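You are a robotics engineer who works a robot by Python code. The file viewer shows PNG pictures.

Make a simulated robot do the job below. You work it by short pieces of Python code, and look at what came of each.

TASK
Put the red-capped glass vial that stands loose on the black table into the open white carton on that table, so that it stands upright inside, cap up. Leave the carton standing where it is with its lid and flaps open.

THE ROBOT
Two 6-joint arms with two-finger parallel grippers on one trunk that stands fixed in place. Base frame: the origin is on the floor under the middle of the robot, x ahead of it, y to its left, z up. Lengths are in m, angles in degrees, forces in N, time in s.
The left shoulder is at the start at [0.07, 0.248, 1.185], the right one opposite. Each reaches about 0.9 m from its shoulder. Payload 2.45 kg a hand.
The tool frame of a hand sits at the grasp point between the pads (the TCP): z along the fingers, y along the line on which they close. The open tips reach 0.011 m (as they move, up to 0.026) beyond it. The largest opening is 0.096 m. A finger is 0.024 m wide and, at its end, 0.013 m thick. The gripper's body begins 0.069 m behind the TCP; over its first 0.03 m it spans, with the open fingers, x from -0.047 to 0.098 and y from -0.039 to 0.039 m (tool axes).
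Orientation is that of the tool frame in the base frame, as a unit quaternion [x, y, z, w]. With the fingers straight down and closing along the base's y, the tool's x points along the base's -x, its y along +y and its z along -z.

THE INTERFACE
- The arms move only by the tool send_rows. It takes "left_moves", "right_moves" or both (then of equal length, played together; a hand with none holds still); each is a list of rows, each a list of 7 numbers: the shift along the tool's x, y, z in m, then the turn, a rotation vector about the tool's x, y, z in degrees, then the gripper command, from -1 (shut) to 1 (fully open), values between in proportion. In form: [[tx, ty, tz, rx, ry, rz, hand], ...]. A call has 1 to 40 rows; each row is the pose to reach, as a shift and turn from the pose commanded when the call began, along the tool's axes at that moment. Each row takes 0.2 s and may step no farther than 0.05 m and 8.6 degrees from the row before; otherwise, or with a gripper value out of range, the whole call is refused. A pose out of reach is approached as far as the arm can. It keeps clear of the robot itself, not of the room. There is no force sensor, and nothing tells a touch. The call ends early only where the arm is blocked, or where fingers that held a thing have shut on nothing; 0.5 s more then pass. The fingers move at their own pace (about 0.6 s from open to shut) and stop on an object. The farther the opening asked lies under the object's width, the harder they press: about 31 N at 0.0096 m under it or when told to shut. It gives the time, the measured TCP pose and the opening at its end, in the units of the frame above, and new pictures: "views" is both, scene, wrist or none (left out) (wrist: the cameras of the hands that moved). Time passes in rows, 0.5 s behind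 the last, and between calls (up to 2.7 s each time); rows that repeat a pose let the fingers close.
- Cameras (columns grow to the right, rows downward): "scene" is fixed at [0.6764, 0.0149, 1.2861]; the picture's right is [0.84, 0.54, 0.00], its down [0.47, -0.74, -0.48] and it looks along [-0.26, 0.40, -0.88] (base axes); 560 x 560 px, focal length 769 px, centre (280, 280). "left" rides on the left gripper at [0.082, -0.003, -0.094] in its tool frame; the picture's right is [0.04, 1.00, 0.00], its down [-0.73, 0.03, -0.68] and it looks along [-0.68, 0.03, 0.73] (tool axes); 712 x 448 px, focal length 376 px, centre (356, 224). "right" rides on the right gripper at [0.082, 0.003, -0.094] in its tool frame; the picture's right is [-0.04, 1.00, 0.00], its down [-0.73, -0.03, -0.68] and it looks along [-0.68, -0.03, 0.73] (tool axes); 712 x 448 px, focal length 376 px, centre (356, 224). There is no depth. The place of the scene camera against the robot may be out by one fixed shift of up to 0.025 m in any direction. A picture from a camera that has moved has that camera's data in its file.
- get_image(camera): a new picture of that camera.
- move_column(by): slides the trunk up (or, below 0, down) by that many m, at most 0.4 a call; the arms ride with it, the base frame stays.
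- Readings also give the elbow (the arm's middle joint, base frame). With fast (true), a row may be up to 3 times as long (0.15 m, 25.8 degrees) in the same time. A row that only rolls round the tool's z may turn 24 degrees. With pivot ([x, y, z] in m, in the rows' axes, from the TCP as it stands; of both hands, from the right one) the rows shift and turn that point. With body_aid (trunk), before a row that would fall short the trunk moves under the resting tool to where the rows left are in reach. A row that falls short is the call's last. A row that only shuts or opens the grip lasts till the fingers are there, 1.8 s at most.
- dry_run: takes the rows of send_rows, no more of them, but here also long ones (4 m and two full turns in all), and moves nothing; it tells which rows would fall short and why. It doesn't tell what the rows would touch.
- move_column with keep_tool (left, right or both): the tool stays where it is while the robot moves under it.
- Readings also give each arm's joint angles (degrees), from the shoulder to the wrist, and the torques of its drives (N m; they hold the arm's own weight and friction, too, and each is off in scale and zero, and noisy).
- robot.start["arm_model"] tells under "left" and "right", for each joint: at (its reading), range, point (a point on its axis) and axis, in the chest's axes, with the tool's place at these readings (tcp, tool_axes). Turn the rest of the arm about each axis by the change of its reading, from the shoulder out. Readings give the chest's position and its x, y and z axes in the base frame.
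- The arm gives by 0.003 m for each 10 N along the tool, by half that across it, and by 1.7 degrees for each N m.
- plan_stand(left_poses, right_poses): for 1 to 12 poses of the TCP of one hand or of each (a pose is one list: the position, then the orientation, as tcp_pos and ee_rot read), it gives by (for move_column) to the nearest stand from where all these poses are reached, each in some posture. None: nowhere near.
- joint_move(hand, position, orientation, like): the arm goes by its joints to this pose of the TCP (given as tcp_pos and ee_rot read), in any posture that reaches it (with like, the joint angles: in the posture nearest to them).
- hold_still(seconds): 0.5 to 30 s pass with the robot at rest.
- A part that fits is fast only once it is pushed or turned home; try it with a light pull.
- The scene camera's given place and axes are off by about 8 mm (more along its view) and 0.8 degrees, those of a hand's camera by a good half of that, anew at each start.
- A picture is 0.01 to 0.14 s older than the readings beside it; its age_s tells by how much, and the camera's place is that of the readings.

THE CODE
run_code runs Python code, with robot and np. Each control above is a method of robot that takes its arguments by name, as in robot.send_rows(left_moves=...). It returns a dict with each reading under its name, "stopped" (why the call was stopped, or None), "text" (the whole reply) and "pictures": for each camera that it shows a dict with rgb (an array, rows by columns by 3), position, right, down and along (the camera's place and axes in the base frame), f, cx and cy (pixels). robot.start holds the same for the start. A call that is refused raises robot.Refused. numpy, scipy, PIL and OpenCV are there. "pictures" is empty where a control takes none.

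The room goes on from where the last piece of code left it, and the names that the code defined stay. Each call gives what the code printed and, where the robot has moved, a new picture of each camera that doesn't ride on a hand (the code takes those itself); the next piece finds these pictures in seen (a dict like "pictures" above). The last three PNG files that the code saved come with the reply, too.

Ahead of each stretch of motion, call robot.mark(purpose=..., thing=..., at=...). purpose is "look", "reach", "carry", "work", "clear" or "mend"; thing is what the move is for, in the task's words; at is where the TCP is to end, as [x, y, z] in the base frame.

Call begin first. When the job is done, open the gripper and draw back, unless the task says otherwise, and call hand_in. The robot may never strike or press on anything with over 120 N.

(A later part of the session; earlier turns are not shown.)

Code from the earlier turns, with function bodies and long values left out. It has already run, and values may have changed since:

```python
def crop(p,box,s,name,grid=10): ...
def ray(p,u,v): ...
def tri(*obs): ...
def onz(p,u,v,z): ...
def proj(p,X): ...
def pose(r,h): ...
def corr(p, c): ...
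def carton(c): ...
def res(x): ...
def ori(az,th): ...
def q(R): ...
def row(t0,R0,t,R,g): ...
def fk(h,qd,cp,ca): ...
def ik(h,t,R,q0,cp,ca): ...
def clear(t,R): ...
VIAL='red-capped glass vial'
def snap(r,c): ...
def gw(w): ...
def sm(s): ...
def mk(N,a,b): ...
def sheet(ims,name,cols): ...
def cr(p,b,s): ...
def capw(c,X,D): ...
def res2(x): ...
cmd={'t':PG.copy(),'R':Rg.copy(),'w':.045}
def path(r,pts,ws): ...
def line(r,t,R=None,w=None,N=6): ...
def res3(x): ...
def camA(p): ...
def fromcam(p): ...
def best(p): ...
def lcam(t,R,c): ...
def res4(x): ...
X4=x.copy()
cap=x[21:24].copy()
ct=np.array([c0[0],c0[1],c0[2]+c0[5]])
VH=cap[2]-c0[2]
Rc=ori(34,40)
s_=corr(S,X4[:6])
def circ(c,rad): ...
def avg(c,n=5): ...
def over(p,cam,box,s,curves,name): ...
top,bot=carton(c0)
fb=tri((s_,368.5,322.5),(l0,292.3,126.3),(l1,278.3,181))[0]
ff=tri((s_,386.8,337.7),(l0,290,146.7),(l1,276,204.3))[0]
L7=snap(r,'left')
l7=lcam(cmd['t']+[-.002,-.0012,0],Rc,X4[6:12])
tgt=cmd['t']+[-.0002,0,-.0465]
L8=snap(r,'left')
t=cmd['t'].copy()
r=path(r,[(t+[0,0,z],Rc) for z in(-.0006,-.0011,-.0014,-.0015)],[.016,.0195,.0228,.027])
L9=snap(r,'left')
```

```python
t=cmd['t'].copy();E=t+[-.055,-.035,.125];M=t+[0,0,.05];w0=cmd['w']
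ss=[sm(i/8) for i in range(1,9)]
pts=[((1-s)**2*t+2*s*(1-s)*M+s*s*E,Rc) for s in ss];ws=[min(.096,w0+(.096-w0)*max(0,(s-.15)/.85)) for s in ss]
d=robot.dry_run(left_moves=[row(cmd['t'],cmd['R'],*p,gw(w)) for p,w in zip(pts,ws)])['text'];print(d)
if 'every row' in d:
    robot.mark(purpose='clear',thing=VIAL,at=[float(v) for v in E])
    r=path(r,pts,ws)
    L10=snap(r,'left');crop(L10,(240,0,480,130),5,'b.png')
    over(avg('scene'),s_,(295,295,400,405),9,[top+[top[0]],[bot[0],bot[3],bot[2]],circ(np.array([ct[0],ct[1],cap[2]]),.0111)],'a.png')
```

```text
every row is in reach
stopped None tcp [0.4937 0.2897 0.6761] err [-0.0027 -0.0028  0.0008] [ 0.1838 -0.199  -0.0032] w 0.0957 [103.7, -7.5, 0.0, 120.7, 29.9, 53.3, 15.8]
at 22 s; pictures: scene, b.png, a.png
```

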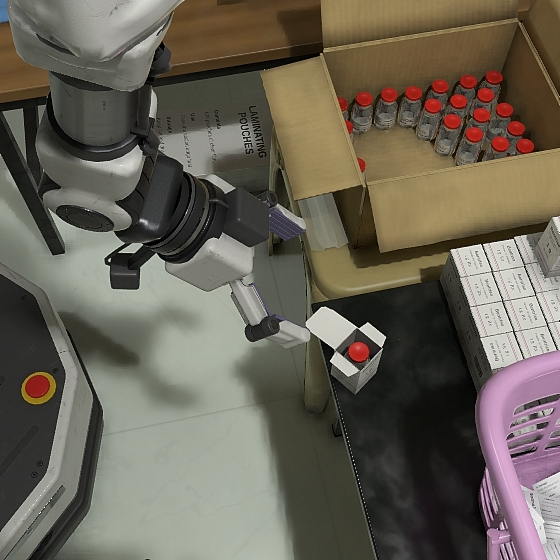

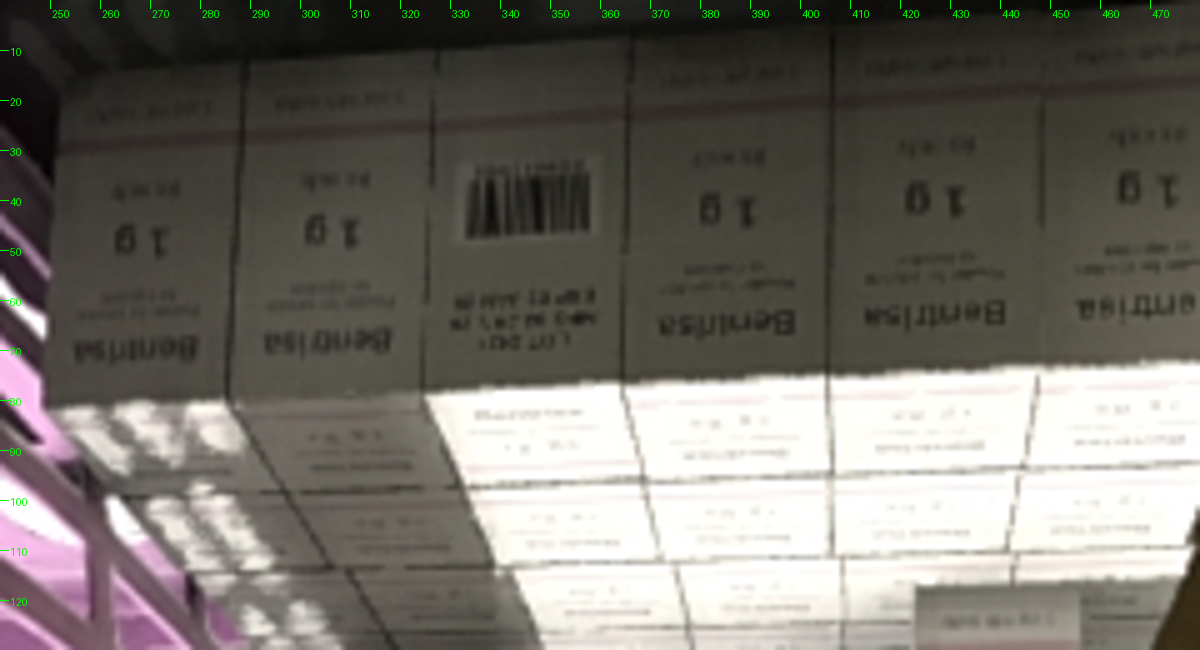

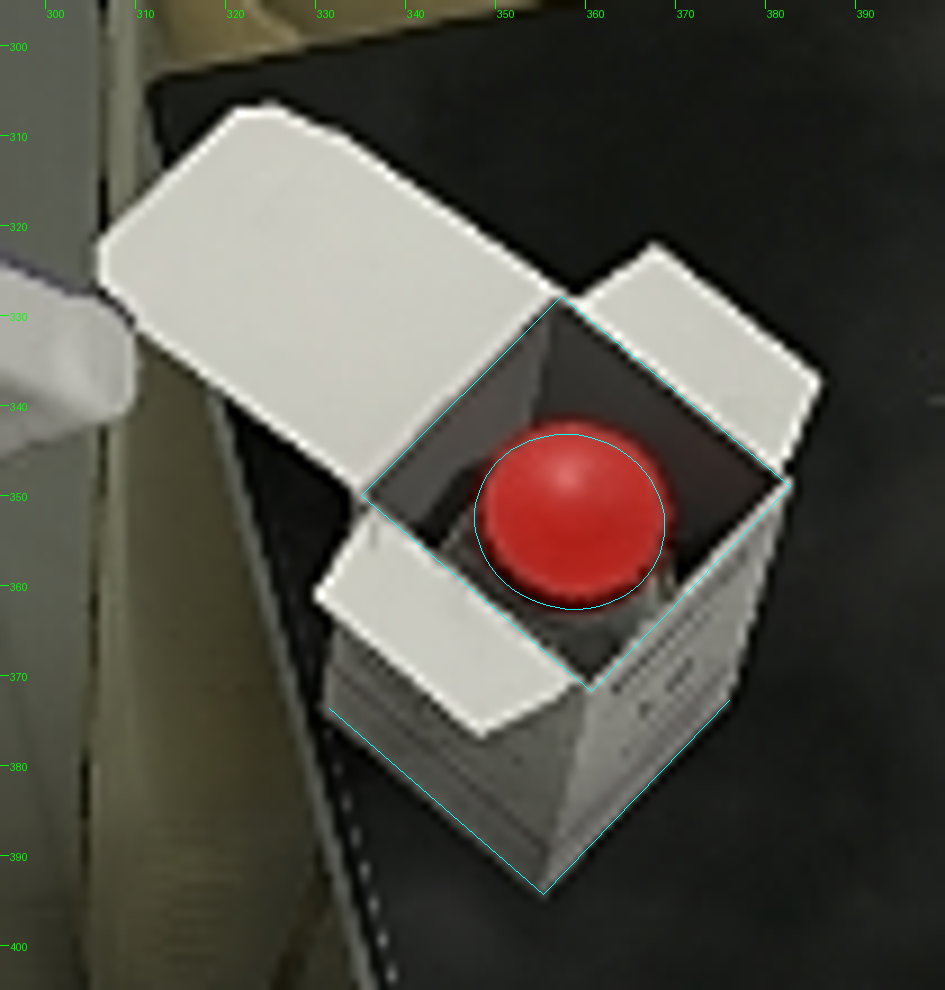

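Request:
hand_in()

```text
Handed in.
```

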